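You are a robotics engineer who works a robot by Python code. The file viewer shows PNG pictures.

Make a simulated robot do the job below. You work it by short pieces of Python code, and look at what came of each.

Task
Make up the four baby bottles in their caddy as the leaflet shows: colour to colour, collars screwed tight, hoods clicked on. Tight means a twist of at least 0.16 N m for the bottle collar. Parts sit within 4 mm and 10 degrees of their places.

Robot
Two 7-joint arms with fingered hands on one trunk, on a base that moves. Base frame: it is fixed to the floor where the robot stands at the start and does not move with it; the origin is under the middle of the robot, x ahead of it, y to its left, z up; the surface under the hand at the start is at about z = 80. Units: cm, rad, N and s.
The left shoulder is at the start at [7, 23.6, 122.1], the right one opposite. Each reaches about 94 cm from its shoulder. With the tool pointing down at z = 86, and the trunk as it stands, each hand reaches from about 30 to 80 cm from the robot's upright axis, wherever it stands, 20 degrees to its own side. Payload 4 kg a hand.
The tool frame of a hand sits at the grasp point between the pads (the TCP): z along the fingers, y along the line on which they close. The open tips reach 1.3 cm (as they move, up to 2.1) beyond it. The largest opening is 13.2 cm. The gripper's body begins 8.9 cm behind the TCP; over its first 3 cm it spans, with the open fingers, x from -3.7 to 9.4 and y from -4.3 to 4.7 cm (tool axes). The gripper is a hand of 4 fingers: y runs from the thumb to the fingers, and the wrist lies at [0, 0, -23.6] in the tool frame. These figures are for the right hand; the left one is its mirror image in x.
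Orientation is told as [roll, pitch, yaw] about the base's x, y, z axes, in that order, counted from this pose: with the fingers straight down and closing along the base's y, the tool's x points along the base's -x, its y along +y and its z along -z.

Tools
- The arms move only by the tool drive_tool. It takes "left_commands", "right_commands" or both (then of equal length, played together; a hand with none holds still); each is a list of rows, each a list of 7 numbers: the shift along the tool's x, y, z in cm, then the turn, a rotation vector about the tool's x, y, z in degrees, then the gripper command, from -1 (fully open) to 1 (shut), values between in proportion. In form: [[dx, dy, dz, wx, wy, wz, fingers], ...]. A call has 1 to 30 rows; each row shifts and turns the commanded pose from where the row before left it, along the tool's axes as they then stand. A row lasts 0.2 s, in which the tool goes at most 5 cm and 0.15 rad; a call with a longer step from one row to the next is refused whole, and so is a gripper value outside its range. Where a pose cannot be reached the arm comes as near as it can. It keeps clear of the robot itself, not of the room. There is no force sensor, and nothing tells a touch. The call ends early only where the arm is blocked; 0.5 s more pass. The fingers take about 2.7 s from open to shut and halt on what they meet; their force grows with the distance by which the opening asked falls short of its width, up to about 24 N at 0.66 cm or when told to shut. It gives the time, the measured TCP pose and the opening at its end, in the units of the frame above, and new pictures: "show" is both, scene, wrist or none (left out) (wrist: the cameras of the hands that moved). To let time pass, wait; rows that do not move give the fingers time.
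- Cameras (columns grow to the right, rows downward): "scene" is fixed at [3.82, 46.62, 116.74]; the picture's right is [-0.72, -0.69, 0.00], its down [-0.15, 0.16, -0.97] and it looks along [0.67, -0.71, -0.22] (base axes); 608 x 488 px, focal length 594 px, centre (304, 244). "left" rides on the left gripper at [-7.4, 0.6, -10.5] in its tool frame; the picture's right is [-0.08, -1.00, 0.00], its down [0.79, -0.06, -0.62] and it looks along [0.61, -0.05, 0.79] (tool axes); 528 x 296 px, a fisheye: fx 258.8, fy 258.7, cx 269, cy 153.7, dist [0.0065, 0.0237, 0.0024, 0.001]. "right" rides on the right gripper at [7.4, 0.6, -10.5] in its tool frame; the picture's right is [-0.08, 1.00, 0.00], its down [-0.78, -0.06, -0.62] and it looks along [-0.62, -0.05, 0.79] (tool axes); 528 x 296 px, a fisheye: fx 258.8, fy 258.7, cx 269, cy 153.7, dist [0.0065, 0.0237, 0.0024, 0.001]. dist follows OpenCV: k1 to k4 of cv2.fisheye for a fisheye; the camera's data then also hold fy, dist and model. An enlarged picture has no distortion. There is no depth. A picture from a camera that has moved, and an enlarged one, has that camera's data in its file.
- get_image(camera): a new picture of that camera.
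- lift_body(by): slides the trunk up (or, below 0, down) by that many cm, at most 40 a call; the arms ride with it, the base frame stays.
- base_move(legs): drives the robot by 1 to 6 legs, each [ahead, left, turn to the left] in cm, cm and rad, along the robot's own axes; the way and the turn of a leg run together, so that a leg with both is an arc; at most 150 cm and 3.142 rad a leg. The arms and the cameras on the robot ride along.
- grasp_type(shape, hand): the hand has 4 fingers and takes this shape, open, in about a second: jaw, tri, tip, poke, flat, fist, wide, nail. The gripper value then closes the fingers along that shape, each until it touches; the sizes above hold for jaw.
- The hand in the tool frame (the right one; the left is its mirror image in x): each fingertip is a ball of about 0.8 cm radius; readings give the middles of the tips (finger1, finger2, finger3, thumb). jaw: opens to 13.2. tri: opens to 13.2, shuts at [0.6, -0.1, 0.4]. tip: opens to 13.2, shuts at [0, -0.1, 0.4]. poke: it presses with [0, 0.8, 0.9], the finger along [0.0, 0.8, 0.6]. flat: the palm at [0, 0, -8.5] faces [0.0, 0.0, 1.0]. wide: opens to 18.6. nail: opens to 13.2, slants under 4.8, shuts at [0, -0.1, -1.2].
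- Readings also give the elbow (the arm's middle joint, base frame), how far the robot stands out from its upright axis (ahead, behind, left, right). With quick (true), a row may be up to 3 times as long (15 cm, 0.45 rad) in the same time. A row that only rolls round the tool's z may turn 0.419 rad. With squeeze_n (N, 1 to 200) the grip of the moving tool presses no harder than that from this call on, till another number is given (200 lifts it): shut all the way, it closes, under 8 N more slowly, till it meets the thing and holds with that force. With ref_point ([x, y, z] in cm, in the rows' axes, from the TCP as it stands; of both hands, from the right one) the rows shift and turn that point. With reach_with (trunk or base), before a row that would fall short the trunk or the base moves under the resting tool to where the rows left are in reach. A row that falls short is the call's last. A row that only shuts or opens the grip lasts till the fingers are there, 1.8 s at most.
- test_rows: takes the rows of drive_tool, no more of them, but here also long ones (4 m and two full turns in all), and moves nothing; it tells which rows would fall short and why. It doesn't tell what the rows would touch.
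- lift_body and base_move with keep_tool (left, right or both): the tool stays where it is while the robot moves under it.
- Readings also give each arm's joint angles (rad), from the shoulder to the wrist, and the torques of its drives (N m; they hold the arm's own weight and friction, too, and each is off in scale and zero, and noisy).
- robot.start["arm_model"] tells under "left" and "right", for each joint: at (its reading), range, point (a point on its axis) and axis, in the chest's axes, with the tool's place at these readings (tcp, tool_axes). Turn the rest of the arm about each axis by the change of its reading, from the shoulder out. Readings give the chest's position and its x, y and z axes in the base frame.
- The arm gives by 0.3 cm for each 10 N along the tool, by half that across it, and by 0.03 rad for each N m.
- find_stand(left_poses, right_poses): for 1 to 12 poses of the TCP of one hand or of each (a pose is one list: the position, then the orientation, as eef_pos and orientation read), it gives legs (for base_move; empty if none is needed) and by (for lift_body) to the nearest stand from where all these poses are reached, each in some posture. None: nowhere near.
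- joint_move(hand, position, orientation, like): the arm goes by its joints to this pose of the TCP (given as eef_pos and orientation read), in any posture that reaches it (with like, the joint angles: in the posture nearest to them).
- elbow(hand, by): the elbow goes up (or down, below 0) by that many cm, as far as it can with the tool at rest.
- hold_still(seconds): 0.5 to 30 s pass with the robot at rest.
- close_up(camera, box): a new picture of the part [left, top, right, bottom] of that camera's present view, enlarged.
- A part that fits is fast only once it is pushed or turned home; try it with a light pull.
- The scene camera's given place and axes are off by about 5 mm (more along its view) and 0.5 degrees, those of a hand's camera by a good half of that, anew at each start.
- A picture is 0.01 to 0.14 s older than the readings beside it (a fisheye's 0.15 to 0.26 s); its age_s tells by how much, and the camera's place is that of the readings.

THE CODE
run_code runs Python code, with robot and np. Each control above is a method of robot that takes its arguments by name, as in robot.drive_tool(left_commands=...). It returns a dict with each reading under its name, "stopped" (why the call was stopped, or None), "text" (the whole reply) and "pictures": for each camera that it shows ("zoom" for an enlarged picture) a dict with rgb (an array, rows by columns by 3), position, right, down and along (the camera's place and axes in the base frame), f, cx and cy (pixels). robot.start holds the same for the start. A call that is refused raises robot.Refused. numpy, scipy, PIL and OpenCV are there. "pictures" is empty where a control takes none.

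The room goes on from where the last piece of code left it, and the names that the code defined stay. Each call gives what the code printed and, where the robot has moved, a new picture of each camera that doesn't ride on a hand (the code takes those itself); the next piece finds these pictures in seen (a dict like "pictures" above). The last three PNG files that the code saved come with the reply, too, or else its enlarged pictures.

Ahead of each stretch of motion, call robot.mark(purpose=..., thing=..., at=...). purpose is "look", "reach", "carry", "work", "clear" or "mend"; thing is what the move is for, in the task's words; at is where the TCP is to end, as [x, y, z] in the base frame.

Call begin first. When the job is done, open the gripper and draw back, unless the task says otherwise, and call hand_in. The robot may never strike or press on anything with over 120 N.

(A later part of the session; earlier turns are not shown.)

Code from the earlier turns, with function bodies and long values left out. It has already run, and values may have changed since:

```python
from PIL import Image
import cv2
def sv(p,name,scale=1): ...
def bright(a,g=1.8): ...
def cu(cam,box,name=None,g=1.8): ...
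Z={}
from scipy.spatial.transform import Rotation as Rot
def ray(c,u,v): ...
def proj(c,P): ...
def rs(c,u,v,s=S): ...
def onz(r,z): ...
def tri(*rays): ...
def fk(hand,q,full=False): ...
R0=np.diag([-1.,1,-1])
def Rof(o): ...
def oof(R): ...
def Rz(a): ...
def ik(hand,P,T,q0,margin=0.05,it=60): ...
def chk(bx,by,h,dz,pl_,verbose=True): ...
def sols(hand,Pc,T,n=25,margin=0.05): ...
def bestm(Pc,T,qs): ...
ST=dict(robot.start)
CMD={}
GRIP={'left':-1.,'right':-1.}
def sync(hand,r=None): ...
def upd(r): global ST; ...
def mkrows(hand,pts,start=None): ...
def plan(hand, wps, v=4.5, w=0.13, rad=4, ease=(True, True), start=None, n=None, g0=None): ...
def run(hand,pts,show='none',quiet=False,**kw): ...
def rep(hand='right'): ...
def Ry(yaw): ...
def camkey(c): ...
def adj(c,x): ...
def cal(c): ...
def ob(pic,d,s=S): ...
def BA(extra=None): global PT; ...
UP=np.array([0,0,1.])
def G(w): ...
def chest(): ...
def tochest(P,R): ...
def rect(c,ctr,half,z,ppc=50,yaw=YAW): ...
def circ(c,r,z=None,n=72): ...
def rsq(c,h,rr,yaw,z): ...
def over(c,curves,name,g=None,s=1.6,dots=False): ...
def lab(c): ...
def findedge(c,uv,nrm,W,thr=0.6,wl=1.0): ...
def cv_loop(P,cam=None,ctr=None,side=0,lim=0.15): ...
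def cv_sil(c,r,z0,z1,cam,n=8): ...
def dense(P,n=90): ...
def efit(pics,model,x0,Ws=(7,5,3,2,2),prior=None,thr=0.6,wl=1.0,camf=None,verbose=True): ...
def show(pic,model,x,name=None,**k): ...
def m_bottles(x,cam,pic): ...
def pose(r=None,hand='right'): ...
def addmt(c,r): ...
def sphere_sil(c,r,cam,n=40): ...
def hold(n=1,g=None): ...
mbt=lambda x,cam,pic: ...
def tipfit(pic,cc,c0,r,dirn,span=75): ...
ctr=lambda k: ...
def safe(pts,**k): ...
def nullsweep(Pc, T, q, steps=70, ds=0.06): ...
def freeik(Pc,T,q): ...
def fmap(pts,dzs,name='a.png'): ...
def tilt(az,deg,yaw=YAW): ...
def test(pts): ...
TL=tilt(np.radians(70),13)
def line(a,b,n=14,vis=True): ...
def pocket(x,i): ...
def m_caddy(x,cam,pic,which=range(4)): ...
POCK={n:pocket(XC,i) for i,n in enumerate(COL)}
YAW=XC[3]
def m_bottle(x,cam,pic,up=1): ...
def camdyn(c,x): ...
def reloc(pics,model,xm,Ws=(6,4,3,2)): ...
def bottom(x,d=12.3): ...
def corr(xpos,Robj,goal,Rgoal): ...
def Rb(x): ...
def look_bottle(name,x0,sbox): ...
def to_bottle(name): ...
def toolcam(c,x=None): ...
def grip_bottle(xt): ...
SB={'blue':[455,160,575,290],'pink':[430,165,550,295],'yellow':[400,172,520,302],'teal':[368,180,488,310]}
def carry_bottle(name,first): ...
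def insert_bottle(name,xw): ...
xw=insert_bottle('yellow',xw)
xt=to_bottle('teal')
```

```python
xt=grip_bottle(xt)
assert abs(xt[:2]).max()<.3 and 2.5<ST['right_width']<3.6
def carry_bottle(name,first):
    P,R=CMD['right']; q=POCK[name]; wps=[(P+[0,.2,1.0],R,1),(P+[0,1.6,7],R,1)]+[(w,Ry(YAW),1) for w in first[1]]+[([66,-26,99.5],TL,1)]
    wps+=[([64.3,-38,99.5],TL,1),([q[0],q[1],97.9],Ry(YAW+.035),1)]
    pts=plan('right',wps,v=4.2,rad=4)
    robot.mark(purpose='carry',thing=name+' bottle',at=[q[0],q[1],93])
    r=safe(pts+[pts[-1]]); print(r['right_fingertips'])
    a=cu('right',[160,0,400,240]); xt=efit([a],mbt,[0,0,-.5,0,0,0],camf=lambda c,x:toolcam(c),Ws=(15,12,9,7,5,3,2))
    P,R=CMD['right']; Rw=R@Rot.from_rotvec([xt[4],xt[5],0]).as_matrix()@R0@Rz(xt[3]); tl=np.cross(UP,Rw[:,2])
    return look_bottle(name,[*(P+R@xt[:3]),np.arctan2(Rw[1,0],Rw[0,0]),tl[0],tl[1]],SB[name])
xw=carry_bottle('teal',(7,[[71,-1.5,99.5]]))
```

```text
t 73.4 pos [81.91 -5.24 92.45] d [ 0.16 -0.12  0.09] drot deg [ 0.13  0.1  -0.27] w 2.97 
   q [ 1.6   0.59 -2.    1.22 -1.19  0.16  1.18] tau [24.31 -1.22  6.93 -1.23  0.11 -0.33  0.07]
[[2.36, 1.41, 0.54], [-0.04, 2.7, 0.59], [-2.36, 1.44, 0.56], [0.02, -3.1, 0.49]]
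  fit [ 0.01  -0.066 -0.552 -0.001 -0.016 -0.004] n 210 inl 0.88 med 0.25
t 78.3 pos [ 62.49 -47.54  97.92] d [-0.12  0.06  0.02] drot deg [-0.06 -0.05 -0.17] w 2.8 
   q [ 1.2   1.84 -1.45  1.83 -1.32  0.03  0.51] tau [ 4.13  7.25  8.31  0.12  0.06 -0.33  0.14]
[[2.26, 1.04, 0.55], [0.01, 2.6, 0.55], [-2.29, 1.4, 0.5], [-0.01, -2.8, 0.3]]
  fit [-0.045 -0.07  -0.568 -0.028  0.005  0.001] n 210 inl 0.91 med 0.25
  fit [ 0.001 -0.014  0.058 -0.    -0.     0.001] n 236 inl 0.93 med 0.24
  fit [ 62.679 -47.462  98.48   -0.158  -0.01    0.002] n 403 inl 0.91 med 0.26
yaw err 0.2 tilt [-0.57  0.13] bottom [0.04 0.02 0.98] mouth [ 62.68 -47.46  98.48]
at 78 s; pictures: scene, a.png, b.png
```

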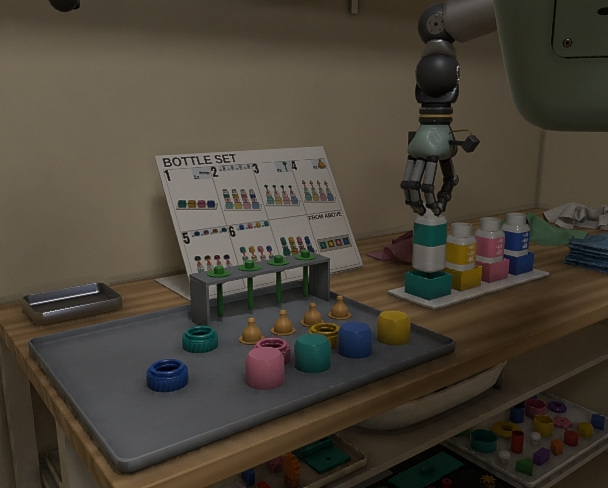

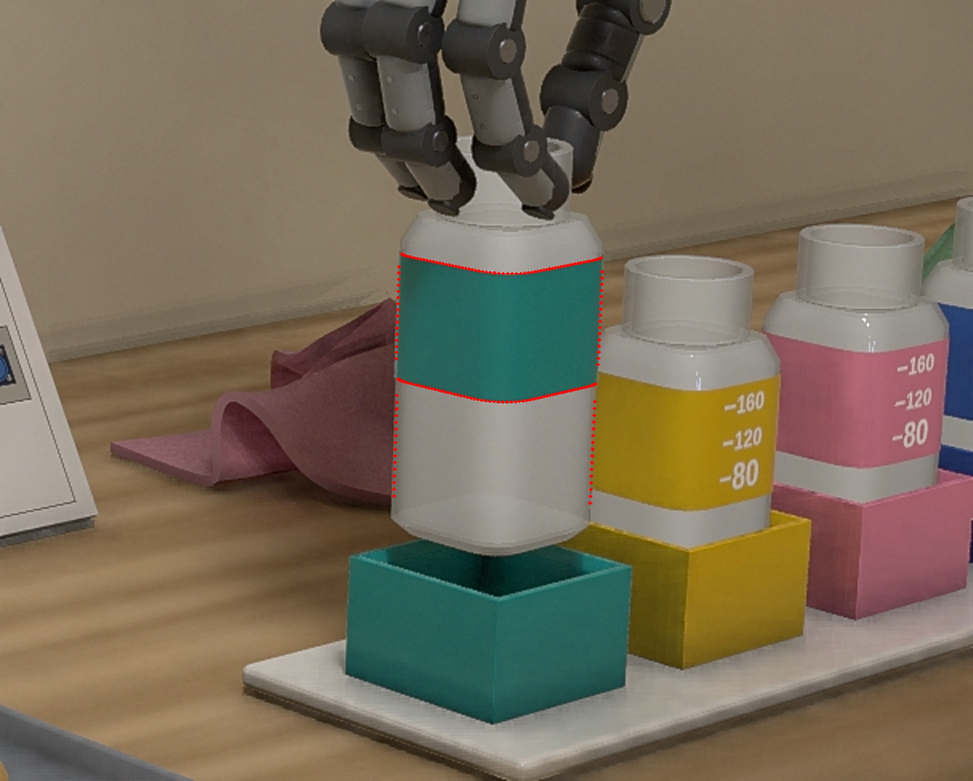

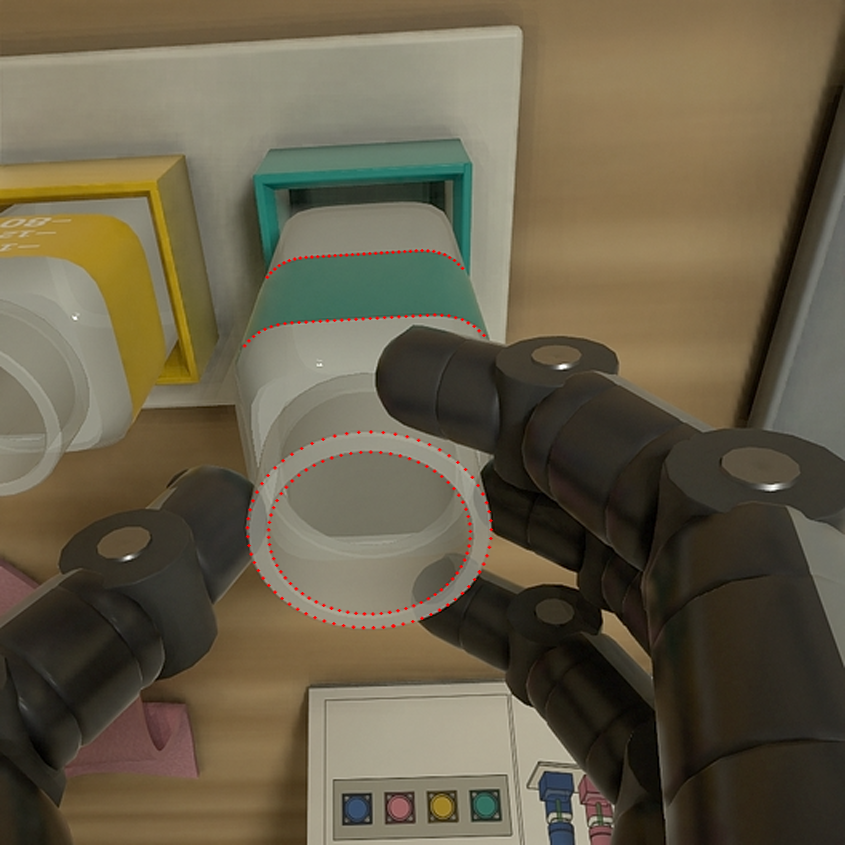

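```python
xw=insert_bottle('teal',xw)
Z['s_v2']=cu('scene',[195,243,295,323]); Z['s_v3']=cu('scene',[245,238,345,318]); Z['s_t1']=cu('scene',[225,290,325,370]); Z['s_t2']=cu('scene',[275,275,375,355])
def vent_curves(cl,dims):
    rf,tf,rk,hk,rt,lt=dims; o=np.zeros(3)   # origin: top of flange
    cs=[cv_loop(circ(o,rf,n=60),cl,side=-1,lim=-.2),cv_loop(circ(o,rf,-tf,n=60),cl,side=1,lim=.2),cv_loop(circ(o,rk,0,n=30),cl,side=1,lim=.3)]
    cs+=cv_sil(o,rk,.25,hk-.3,cl,5)+cv_sil(o,rt,-2.2,-lt+.3,cl,14)
    return cs
def m_vents(x,cam,pic):
    cs=[]
    for i in range(4):
        c=np.array([x[2*i],x[2*i+1],x[8]]); k=vent_curves(cam-c,[x[9],x[10],x[11],1.3,x[12],7.5])
        if camkey(pic)!='scene': k=k[:3]
        cs+=[(P+c,T,m) for P,T,m in k]
    return cs
xv=efit([Z[k] for k in('s_v2','s_v3','r2_v','r3_v')],m_vents,[*np.ravel([PT['V%d'%i][:2] for i in(1,2,3,4)]),89.0,2.0,.15,.78,.45],Ws=(6,4,3,2,2))
show(Z['s_v2'],m_vents,xv,'a.png'); print([PT['V%d'%i] for i in(1,2,3,4)],[PT['T%d'%i] for i in(1,2,3,4)],PT['rkNR'],PT['rkNRb'])
Image.fromarray(bright(Z['s_t1']['rgb'])).resize((972,780),Image.LANCZOS).save('b.png')
```

```text
t 80.2 pos [ 62.56 -47.63  93.04] d [0.01 0.1  0.07] drot deg [-0.03  0.3  -0.04] w 2.81 
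   q [ 1.14  1.8  -1.55  1.78 -1.15  0.02  0.49] tau [ 4.78  8.22  7.64  0.33  0.11 -0.33  0.14]
  fit [ 0.015  0.041  0.01  -0.     0.001 -0.002] n 232 inl 0.91 med 0.24
  fit [ 62.819 -47.602  93.586  -0.164  -0.002   0.01 ] n 378 inl 0.90 med 0.44
yaw err -0.2 tilt [-0.11  0.58] bottom [ 0.08 -0.03 -3.92] mouth [ 62.82 -47.6   93.59]
  fit [ 80.532 -11.66   79.574 -17.582  78.625 -23.514  77.675 -29.442  89.249   1.989   0.205   0.786   0.48 ] n 1122 inl 0.85 med 0.28
[array([ 80.49, -11.65,  90.29]), array([ 79.54, -17.57,  90.3 ]), array([ 78.58, -23.49,  90.3 ]), array([ 77.63, -29.44,  90.29])] [array([ 70.64, -10.02,  84.15]), array([ 69.68, -15.95,  84.15]), array([ 68.71, -21.88,  84.15]), array([ 67.77, -27.83,  84.14])] [ 74.17 -32.39  88.98] [ 74.23 -32.35  80.68]
at 80 s; pictures: scene, a.png, b.png
```

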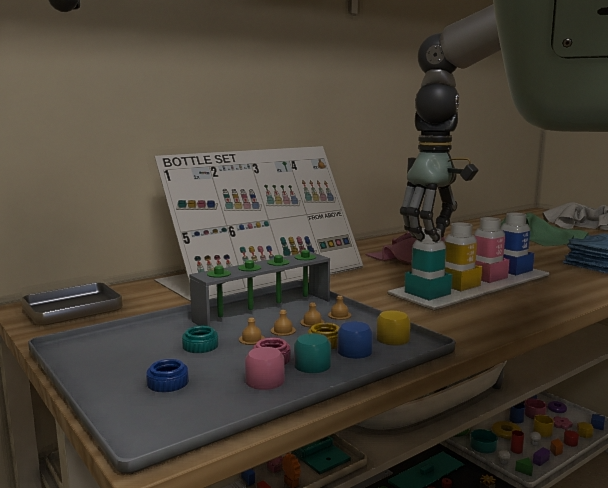

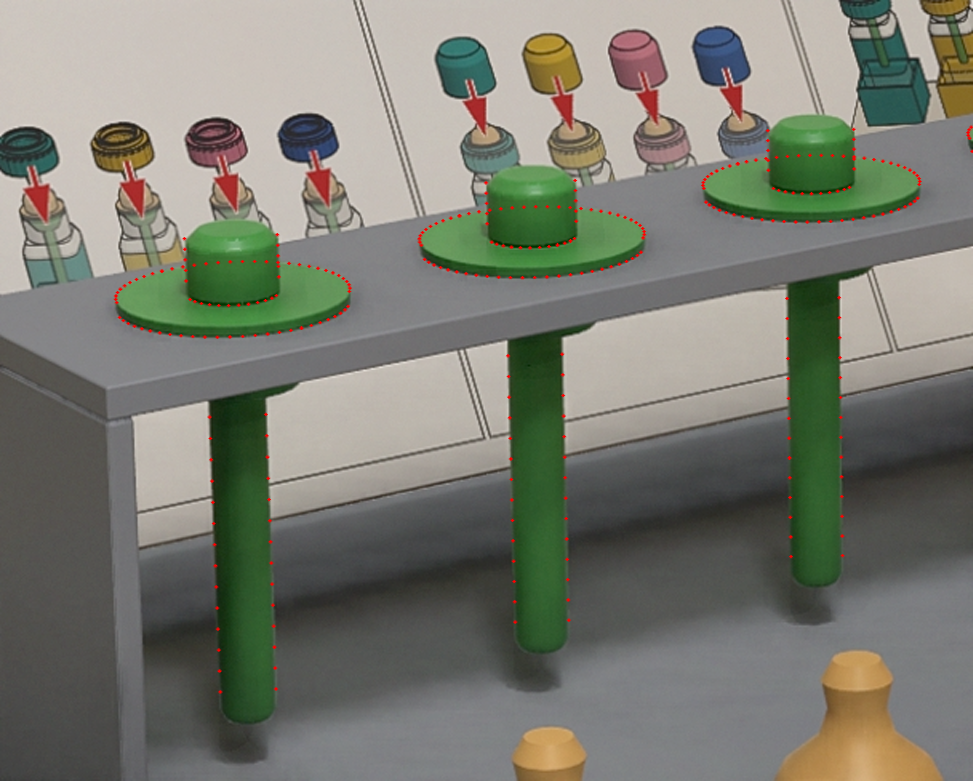

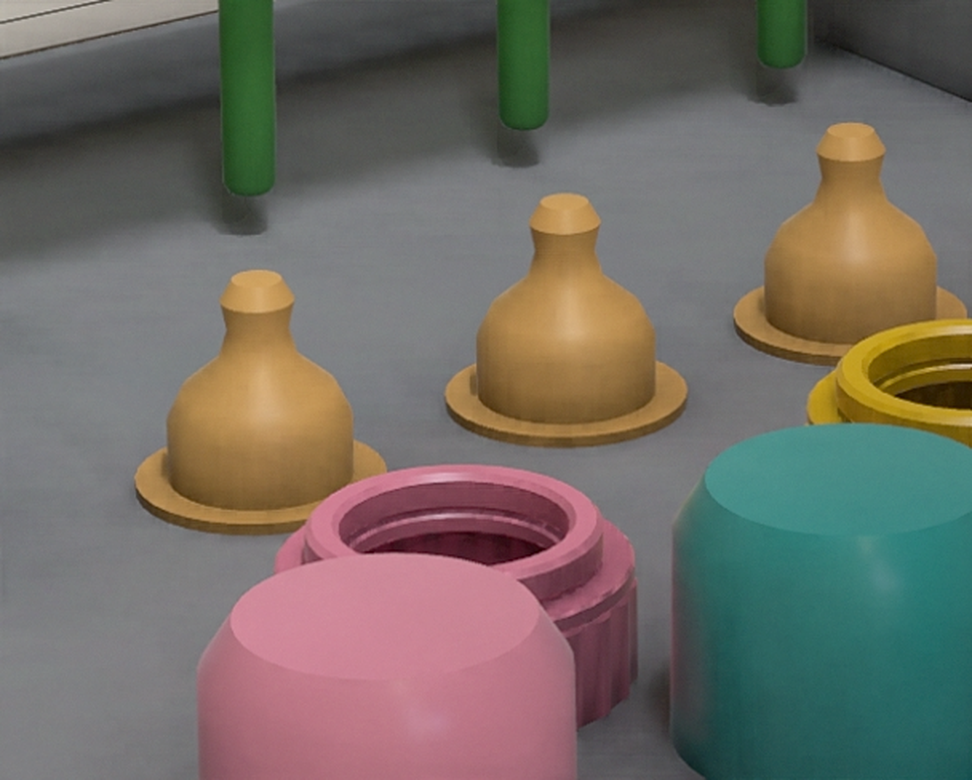

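```python
VP=[np.array([xv[2*i],xv[2*i+1],xv[8]]) for i in range(4)]
def testw(wps): return robot.test_rows(right_commands=mkrows('right',wps))['text'].split('\n')[0][:260]
P,R=CMD['right']; R1=Ry(YAW)
for dg in(0,13,20):
  T_=tilt(np.radians(70),dg)
  for vi,nm in((3,'blue'),(0,'teal')):
    v=VP[vi]; q=POCK[nm]
    w=[(P+[0,0,4],R1,0),([69,-38,97],T_,0),(v+[0,0,6],R1,0),(v+[0,0,1.3],R1,0),(v+[0,0,10.5],R1,0),([74,-33,103],T_,0),([68,-42,104],T_,0),([q[0],q[1],104],R1,0),([q[0],q[1],95],R1,0),([q[0],q[1],98],R1,0),([69,-38,97],T_,0),(VP[1]+[0,0,4],R1,0)]
    print(dg,vi,nm,testw(w))
```

```text
0 3 blue every row is in reach
0 0 teal right hand would fall short: row 7, 8, 9, 10, 11 (row 7: joint 3, 5 at its end (1 is at the shoulder); short by 7.1 cm and 0.0 rad; another posture of the arm reaches the last pose; with reach_with the robot looks for a place from which the rows are in reach)
13 3 blue every row is in reach
13 0 teal every row is in reach
20 3 blue every row is in reach
20 0 teal every row is in reach
at 80 s; pictures: scene
```

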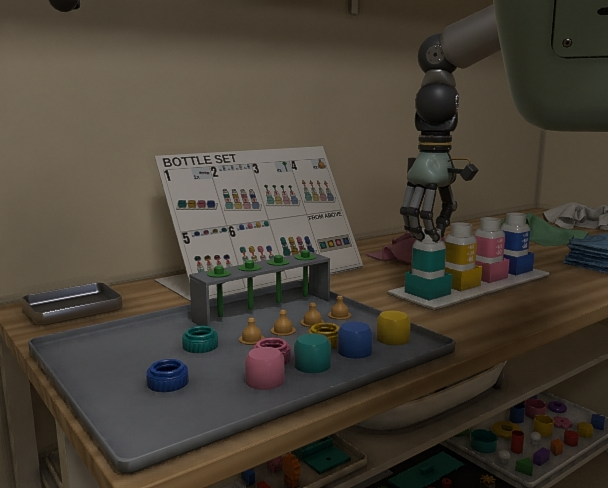

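```python
P,R=CMD['right']; g=G(5.6); v=VP[3]
robot.mark(purpose='clear',thing='teal bottle',at=list(P+[0,0,4]))
run('right',hold(1,g),quiet=True)
robot.mark(purpose='reach',thing='vent insert',at=list(v+[0,0,1.3]))
r=safe(plan('right',[(P+[0,0,4.5],R,g),(v+[-.2,-.2,8],R1,-1)],v=4,rad=3))
r=upd(robot.grasp_type(shape='tip',hand='right')); GRIP['right']=-1; print(r['right_fingertips'],r['right_width'])
Z['s8']=cu('scene',[230,130,380,290],'b.png'); Z['r8']=robot.get_image(camera='right')['pictures']['right']; sv(Z['r8'],'a.png',2)
```

```text
t 84.6 pos [ 77.48 -29.75  97.37] d [ 0.   -0.11  0.12] drot deg [ 0.19  0.09 -0.28] w 10.97 
   q [ 1.44  1.25 -1.55  1.52 -1.46 -0.04  0.82] tau [15.16  2.07  8.38  0.53  0.28 -0.22  0.06]
[[2.29, 9.84, -0.89], [0.01, 7.48, 0.56], [-2.31, 10.08, -1.08], [0.07, -7.62, 0.28]] 13.16
at 86 s; pictures: scene, b.png, a.png
```

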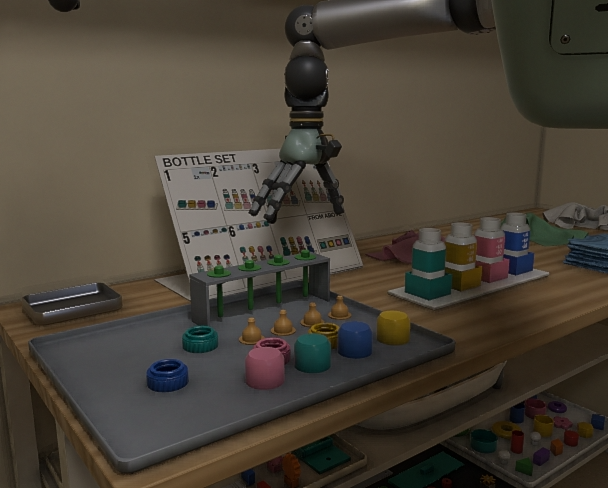

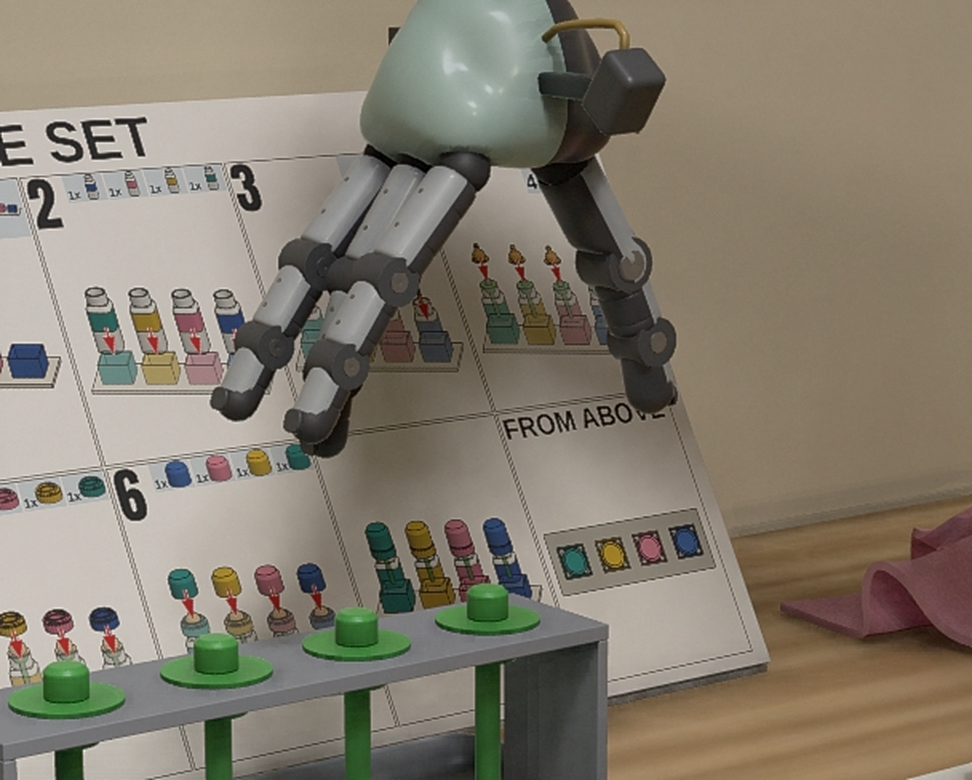

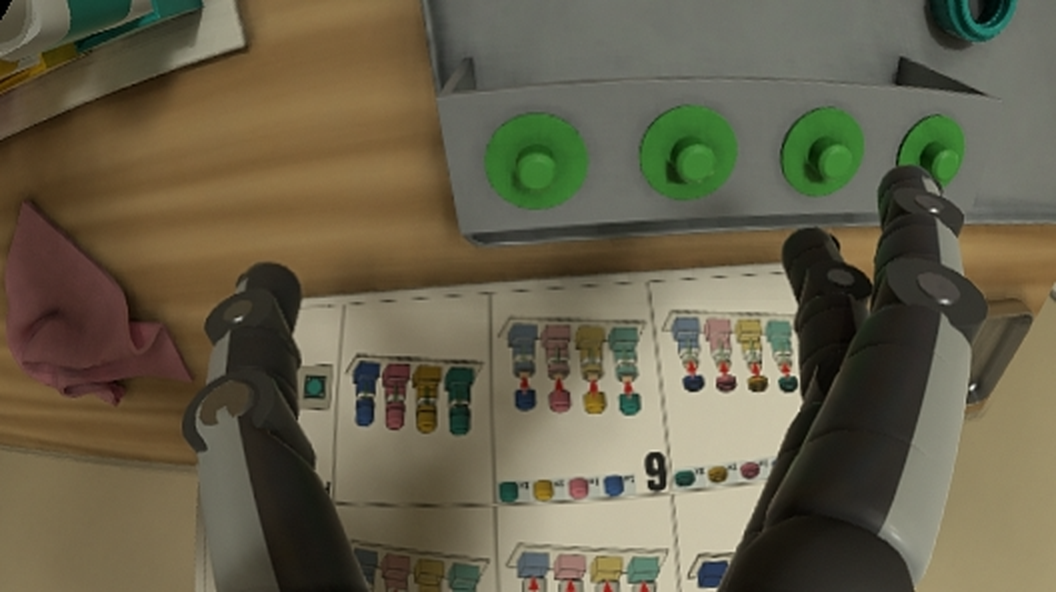

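```python
OFF=np.array([-.2,-.2,-.03])
def pose_of(x,up=1): return Rot.from_rotvec([x[3],x[4],0]).as_matrix()@(np.eye(3) if up>0 else R0)
VD=[1.99,.205,.786,1.05,.48,7.85]
def m_vent(x,cam,pic,up=1,tube=True):
    R=pose_of(x,up); cl=R.T@(cam-x[:3]); k=vent_curves(cl,VD); sc_=camkey(pic)=='scene'
    if not sc_:
        k=k[:3]+[cv_loop(circ(np.zeros(3),.75,.95,n=30),cl,side=-1,lim=.3)]+(cv_sil(np.zeros(3),.48,-4.5,-7.5,cl,14) if tube else [])
    elif not tube: k=k[:5]
    return [(x[:3]+P@R.T,T@R.T,m) for P,T,m in k]
def showt(pic,model,x,name):
    cc=toolcam(pic); cs=model(x,cc['position'],pic); im=cv2.resize(bright(pic['rgb'],1.3),None,fx=1.6,fy=1.6,interpolation=cv2.INTER_CUBIC)
    for P,T,m in cs:
        if m.any():
            for p in proj(cc,P[m])*1.6-.5: cv2.circle(im,tuple((p*16).astype(int)),17,(255,0,0),-1,cv2.LINE_AA,4)
    Image.fromarray(im).save(name)
mvt0=lambda x,cam,pic:m_vent(x,cam,pic,-1,False)
mvt=lambda x,cam,pic:m_vent(x,cam,pic,-1,True)
tcf=lambda c,x:toolcam(c)
v=VP[3]; g=G(2.9)
pts=plan('right',[(v+OFF+[0,0,3.0],R1,g)],n=10)
r=run('right',pts+[pts[-1]]*2); print(r['right_fingertips'])
a=cu('right',[195,80,345,230]); P,R=CMD['right']
xt=efit([a],mvt0,[0,0,3.0,0,0],camf=tcf,prior=[9,9,9,1e-3,1e-3],Ws=(20,14,9,7,5,3,2)); showt(a,mvt0,xt,'a.png')
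print('vent by hand cam',P+R@xt[:3],'map',v)
s=cu('scene',[262,205,352,280],'b.png')
```

```text
t 88.4 pos [ 77.45 -29.68  92.21] d [-0.03 -0.04 -0.01] drot deg [ 0.19  0.09 -0.28] w 3.0 
   q [ 1.42  1.21 -1.7   1.47 -1.3  -0.02  0.81] tau [16.02  1.64  7.63  0.18  0.21 -0.3   0.08]
[[2.28, 10.05, -1.16], [0.02, 2.07, 0.52], [-2.35, 10.05, -0.98], [0.02, -2.71, 0.35]]
  fit [-0.057 -0.04   2.971  0.    -0.   ] n 76 inl 0.88 med 0.26
vent by hand cam [ 77.52 -29.69  89.25] map [ 77.68 -29.44  89.25]
at 88 s; pictures: scene, a.png, b.png
```

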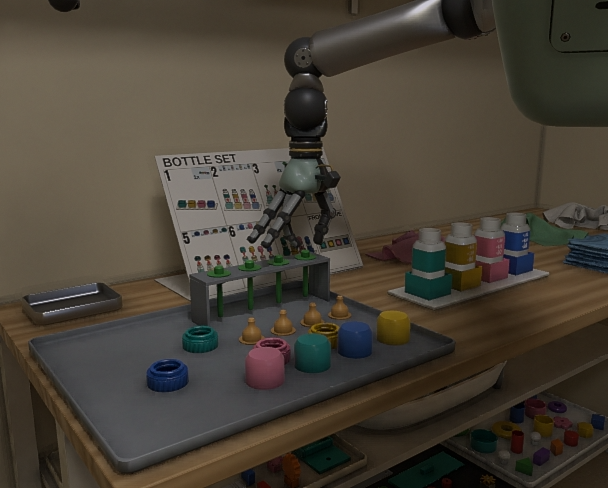

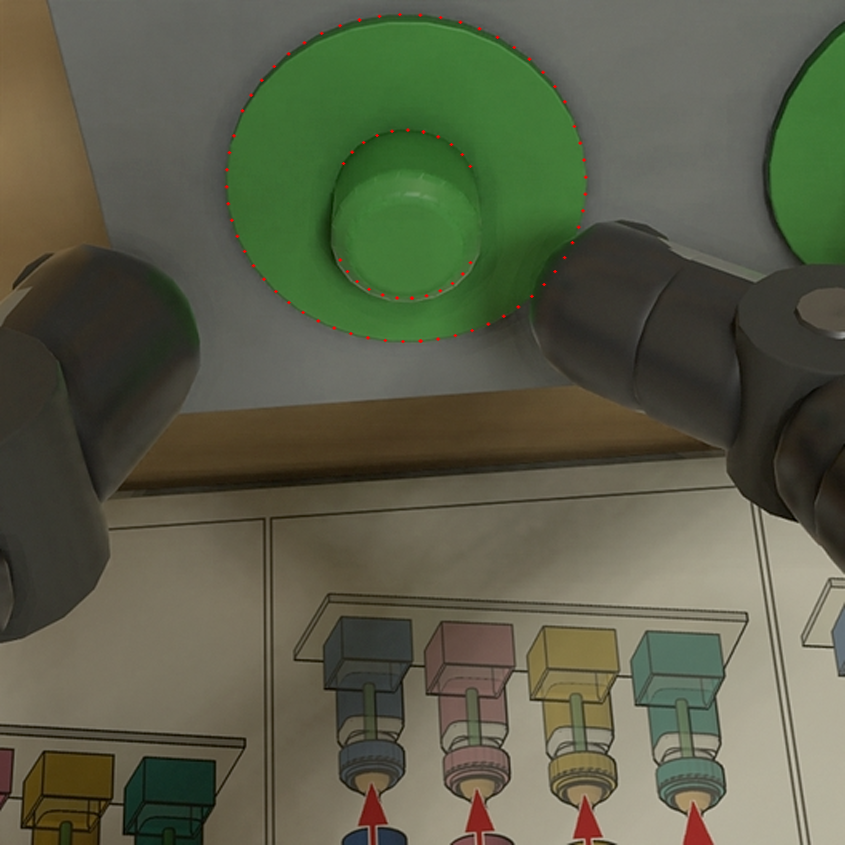

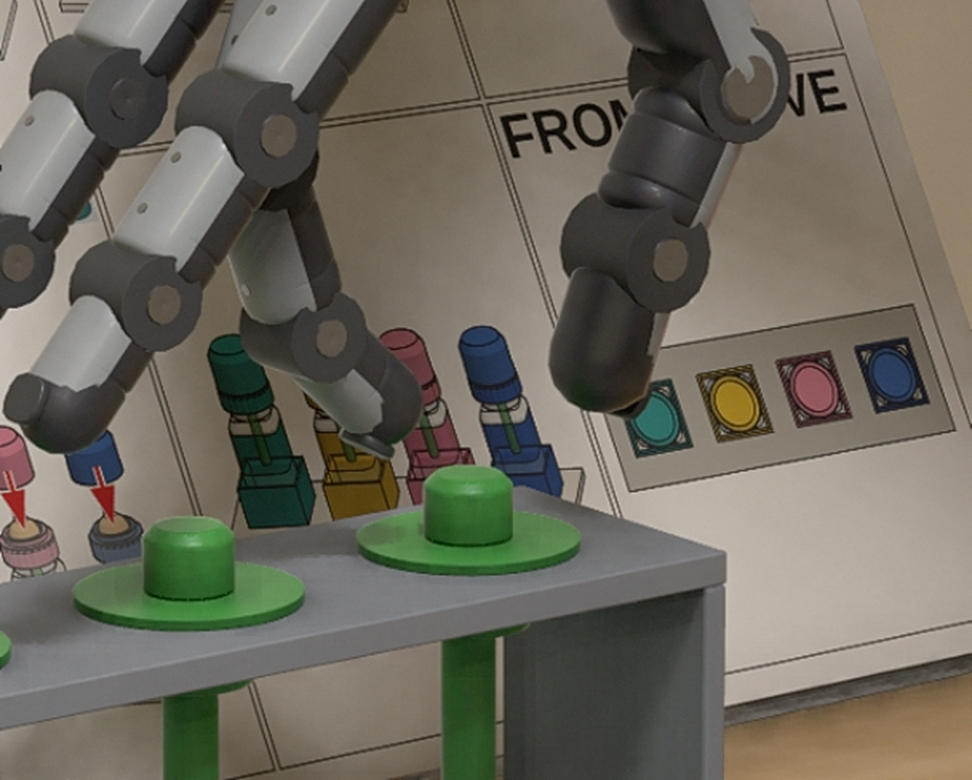

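```python
RV=tilt(YAW+np.pi/2,4)
def grip_vent(xt):
    P,R=CMD['right']; fl=P+R@xt[:3]; tg=fl+[0,0,.98]-RV@[0,-.04,.43]
    r=run('right',[((P+tg)/2,RV,G(2.9)),(tg+[0,0,.25],RV,G(2.5)),(tg,RV,G(2.5)),(tg,RV,G(2.5)),(tg,RV,1),(tg,RV,1)],squeeze_n=6); print(r['right_fingertips'])
    a=cu('right',[195,80,345,230])
    x=efit([a],mvt0,[*(RV.T@(fl-tg)),0.07,0],camf=tcf,prior=[9,9,9,.1,.1],Ws=(9,7,5,3,2)); showt(a,mvt0,x,'a.png'); return x
xt=grip_vent(xt)
s=cu('scene',[262,215,352,290],'b.png')
```

```text
t 91.0 pos [ 77.56 -29.6   90.82] d [0.03 0.08 0.16] drot deg [ 0.03  0.11 -0.31] w 0.83 
   q [ 1.38  1.24 -1.69  1.46 -1.22  0.02  0.77] tau [15.3   2.52  7.46  0.29  0.24 -0.23  0.11]
[[2.38, 9.2, -0.4], [-0.04, 1.14, 0.42], [-2.31, 9.31, -0.42], [-0.02, -1.38, 0.32]]
  fit [-0.079 -0.162  1.61   0.068 -0.009] n 57 inl 0.91 med 0.28
at 91 s; pictures: scene, a.png, b.png
```

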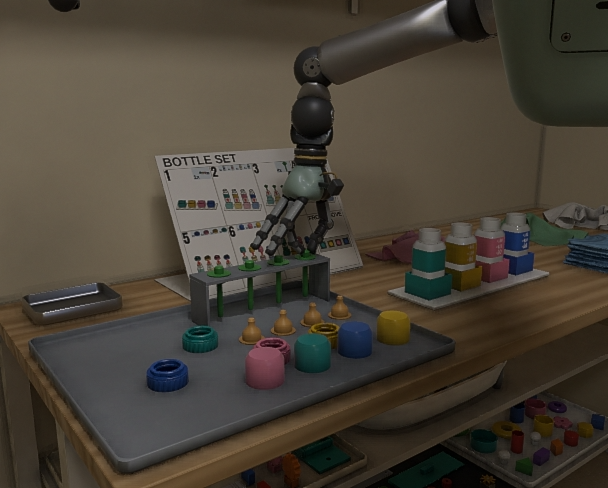

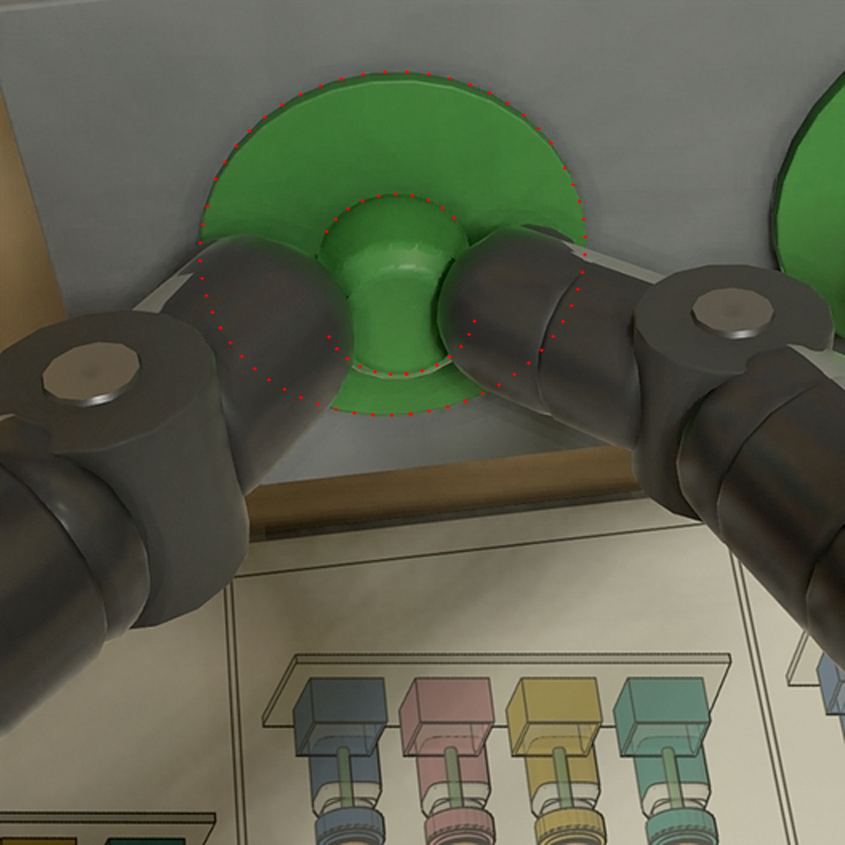

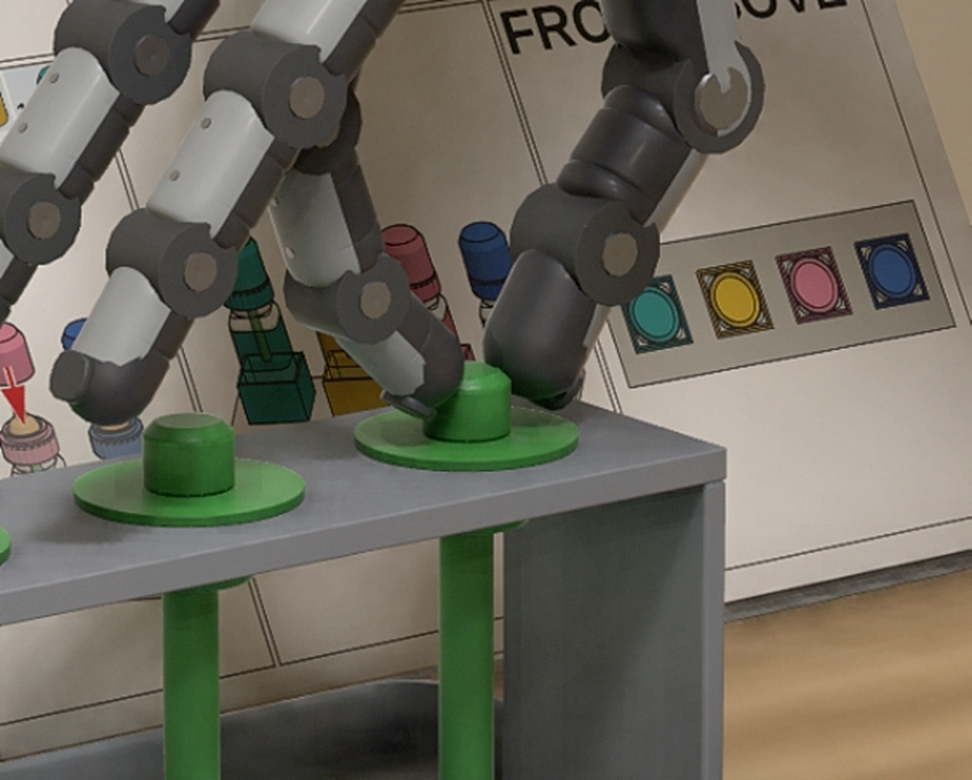

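```python
P,R=CMD['right']; tg=P+[0,0,-.35]+R[:,0]*(-.06)
robot.mark(purpose='mend',thing='vent insert',at=list(tg))
r=run('right',[(P,R,G(2.2)),(tg,R,G(2.2)),(tg,R,G(2.2))]); print(r['right_fingertips'])
a=cu('right',[195,80,345,230]); xt=efit([a],mvt0,[0,-.15,1.3,0.07,0],camf=tcf,prior=[9,9,9,.1,.1],Ws=(12,9,7,5,3,2)); showt(a,mvt0,xt,'a.png')
s=cu('scene',[262,215,352,290],'b.png')
```

```text
t 92.8 pos [ 77.57 -29.55  90.52] d [-0.02  0.14  0.21] drot deg [ 0.03  0.11 -0.31] w 2.28 
   q [ 1.37  1.24 -1.69  1.46 -1.21  0.02  0.77] tau [15.22  2.32  7.61  0.51  0.25 -0.2   0.07]
[[2.26, 9.91, -0.89], [0.05, 2.02, 0.47], [-2.25, 9.8, -0.86], [0.03, -2.14, 0.4]]
  fit [-0.092 -0.081  1.205  0.065 -0.007] n 64 inl 0.95 med 0.28
at 93 s; pictures: scene, a.png, b.png
```

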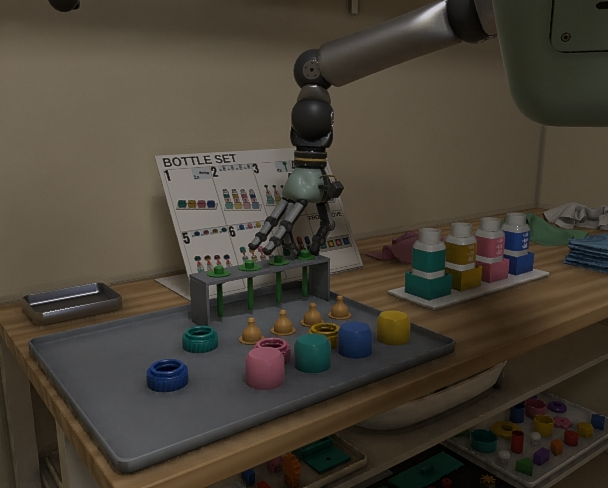

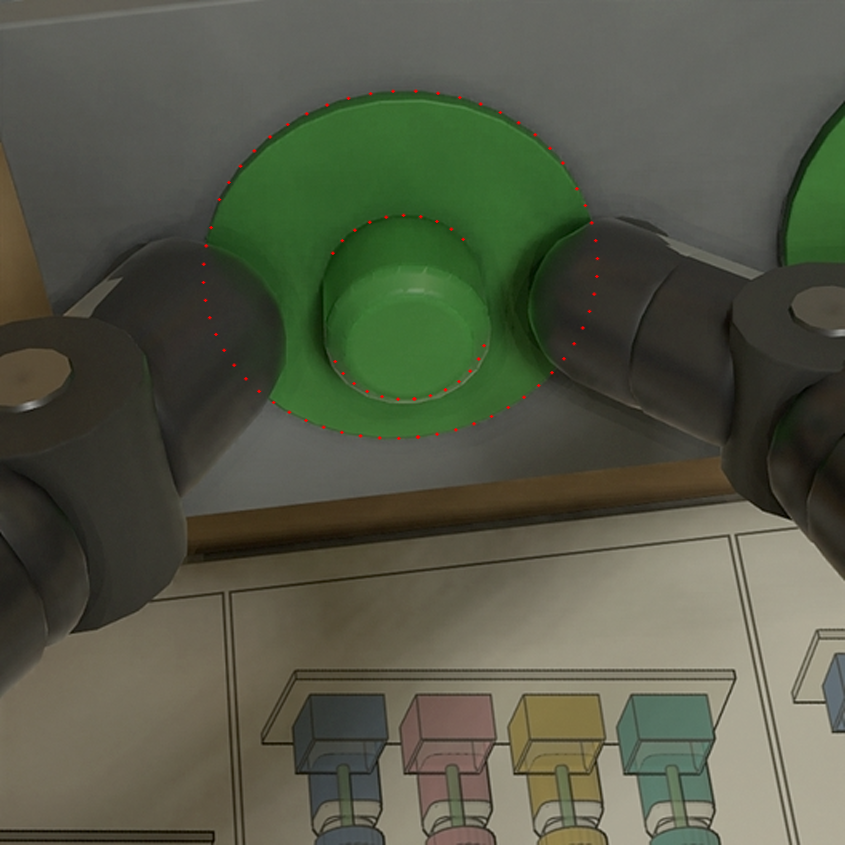

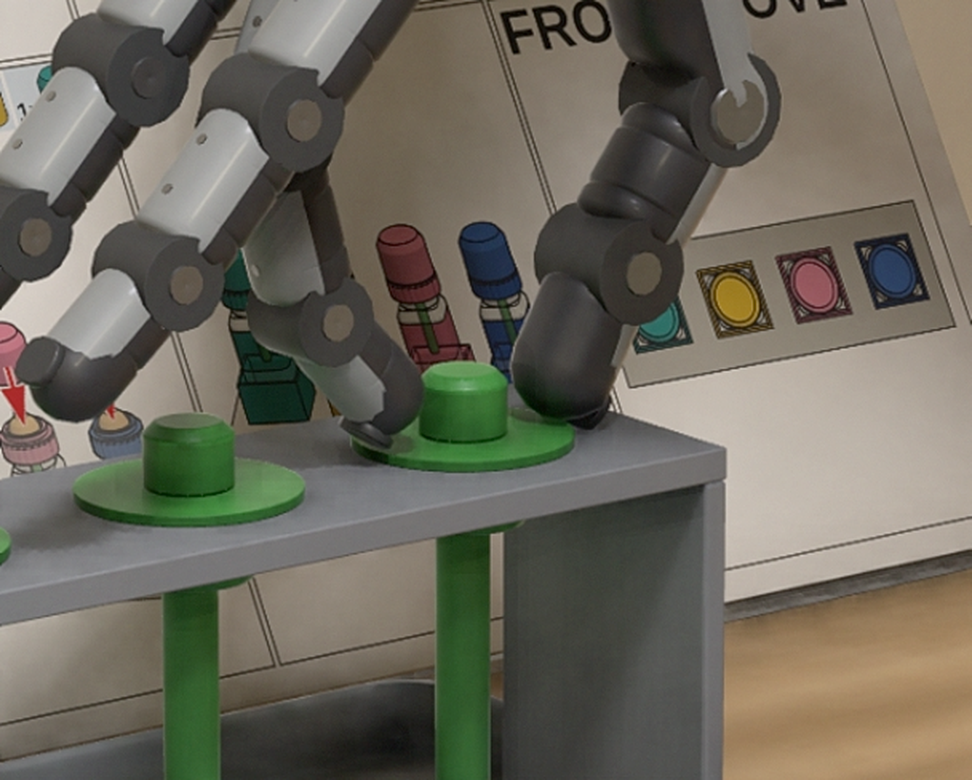

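```python
r=run('right',hold(2,1.0),squeeze_n=6); print(r['right_fingertips'])
a=cu('right',[195,80,345,230]); xt=efit([a],mvt0,xt,camf=tcf,prior=[9,9,9,.1,.1],Ws=(12,9,7,5,3,2)); showt(a,mvt0,xt,'a.png')
s=cu('scene',[262,215,352,290],'b.png')
```

```text
t 94.8 pos [ 77.57 -29.55  90.52] d [-0.02  0.14  0.21] drot deg [ 0.03  0.11 -0.31] w 1.53 
   q [ 1.37  1.24 -1.69  1.46 -1.21  0.02  0.77] tau [15.23  2.36  7.52  0.63  0.28 -0.18  0.09]
[[2.37, 9.06, -0.28], [0.12, 1.3, 0.39], [-2.3, 8.94, -0.18], [0.0, -1.79, 0.41]]
  fit [-0.153 -0.107  1.154 -0.    -0.014] n 64 inl 0.89 med 0.24
at 95 s; pictures: scene, a.png, b.png
```

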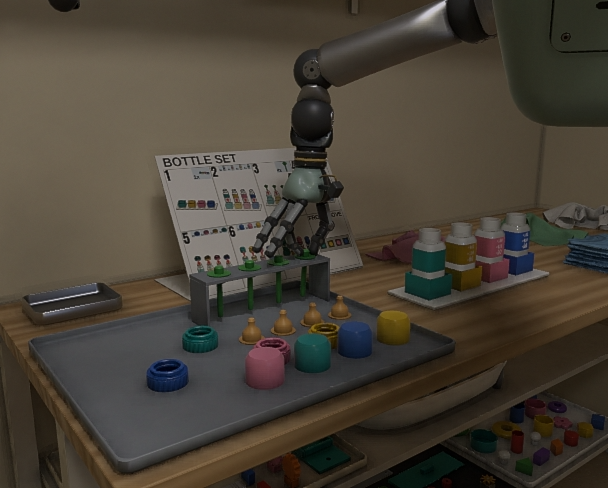

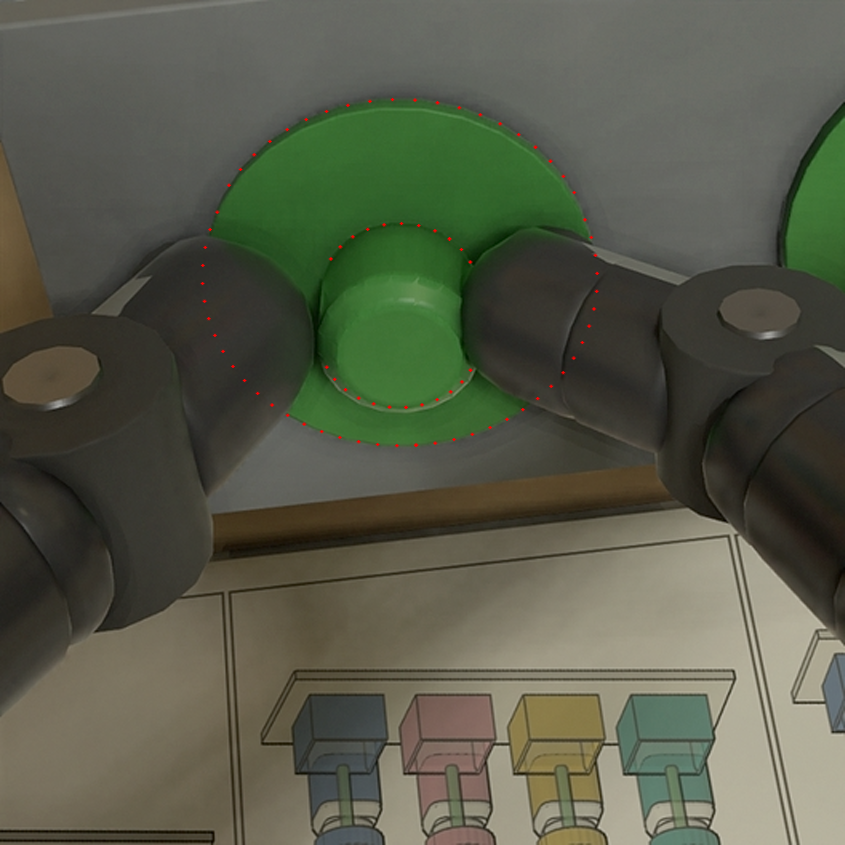

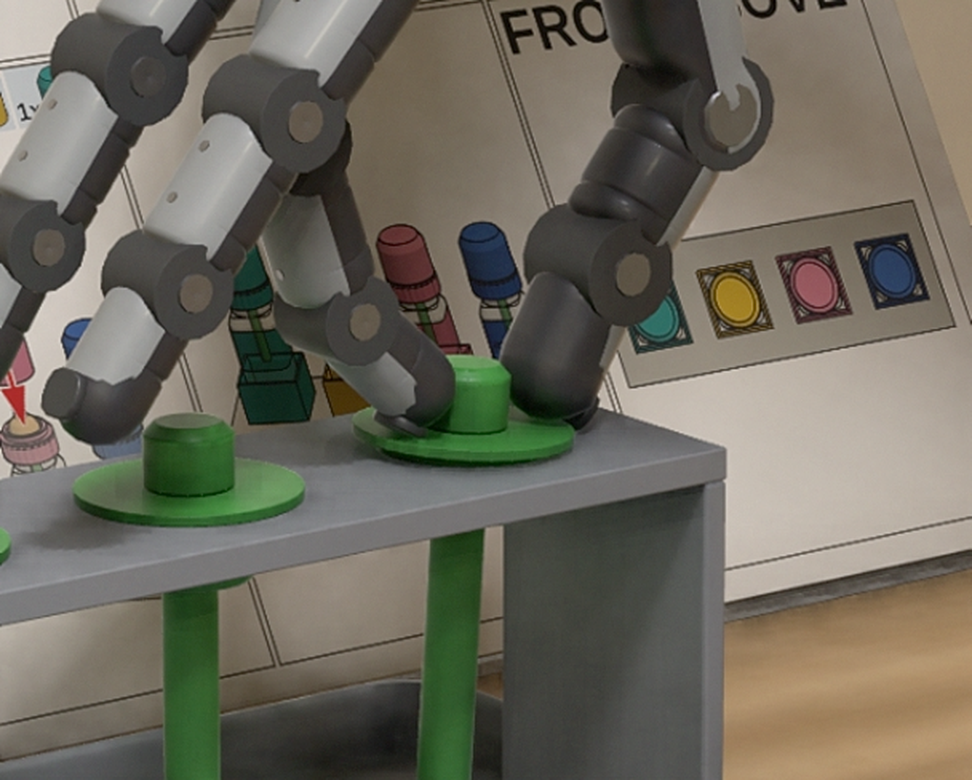

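```python
P,R=CMD['right']; q=POCK['blue']
robot.mark(purpose='carry',thing='vent insert',at=[q[0],q[1],95])
pts=[(P+[0,0,.3],tilt(YAW+np.pi/2,2),1),(P+[0,0,.9],R1,1),(P+[0,0,1.8],R1,1)]+[(P+[0,0,d],R1,1) for d in(3.3,5.3,7.3,8.8,9.6,9.6)]
r=safe(pts); print(r['right_fingertips'])
a=cu('right',[180,40,360,220]); xt=efit([a],mvt,xt,camf=tcf,prior=[9,9,9,.2,.2],Ws=(20,12,9,7,5,3,2)); showt(a,mvt,xt,'a.png')
s=cu('scene',[245,170,365,290],'b.png')
```

```text
t 96.8 pos [ 77.43 -29.54 100.01] d [-0.16  0.15  0.1 ] drot deg [ 0.14  0.15 -0.34] w 1.51 
   q [ 1.68  1.24 -1.79  1.54 -1.45  0.04  0.85] tau [15.48 -2.14  8.7  -0.29  0.06 -0.32  0.07]
[[2.34, 7.75, 0.4], [0.12, 1.3, 0.39], [-2.3, 7.77, 0.37], [0.0, -1.79, 0.41]]
  fit [-0.061 -0.091  0.971 -0.027  0.033] n 92 inl 0.83 med 0.34
at 97 s; pictures: scene, a.png, b.png
```

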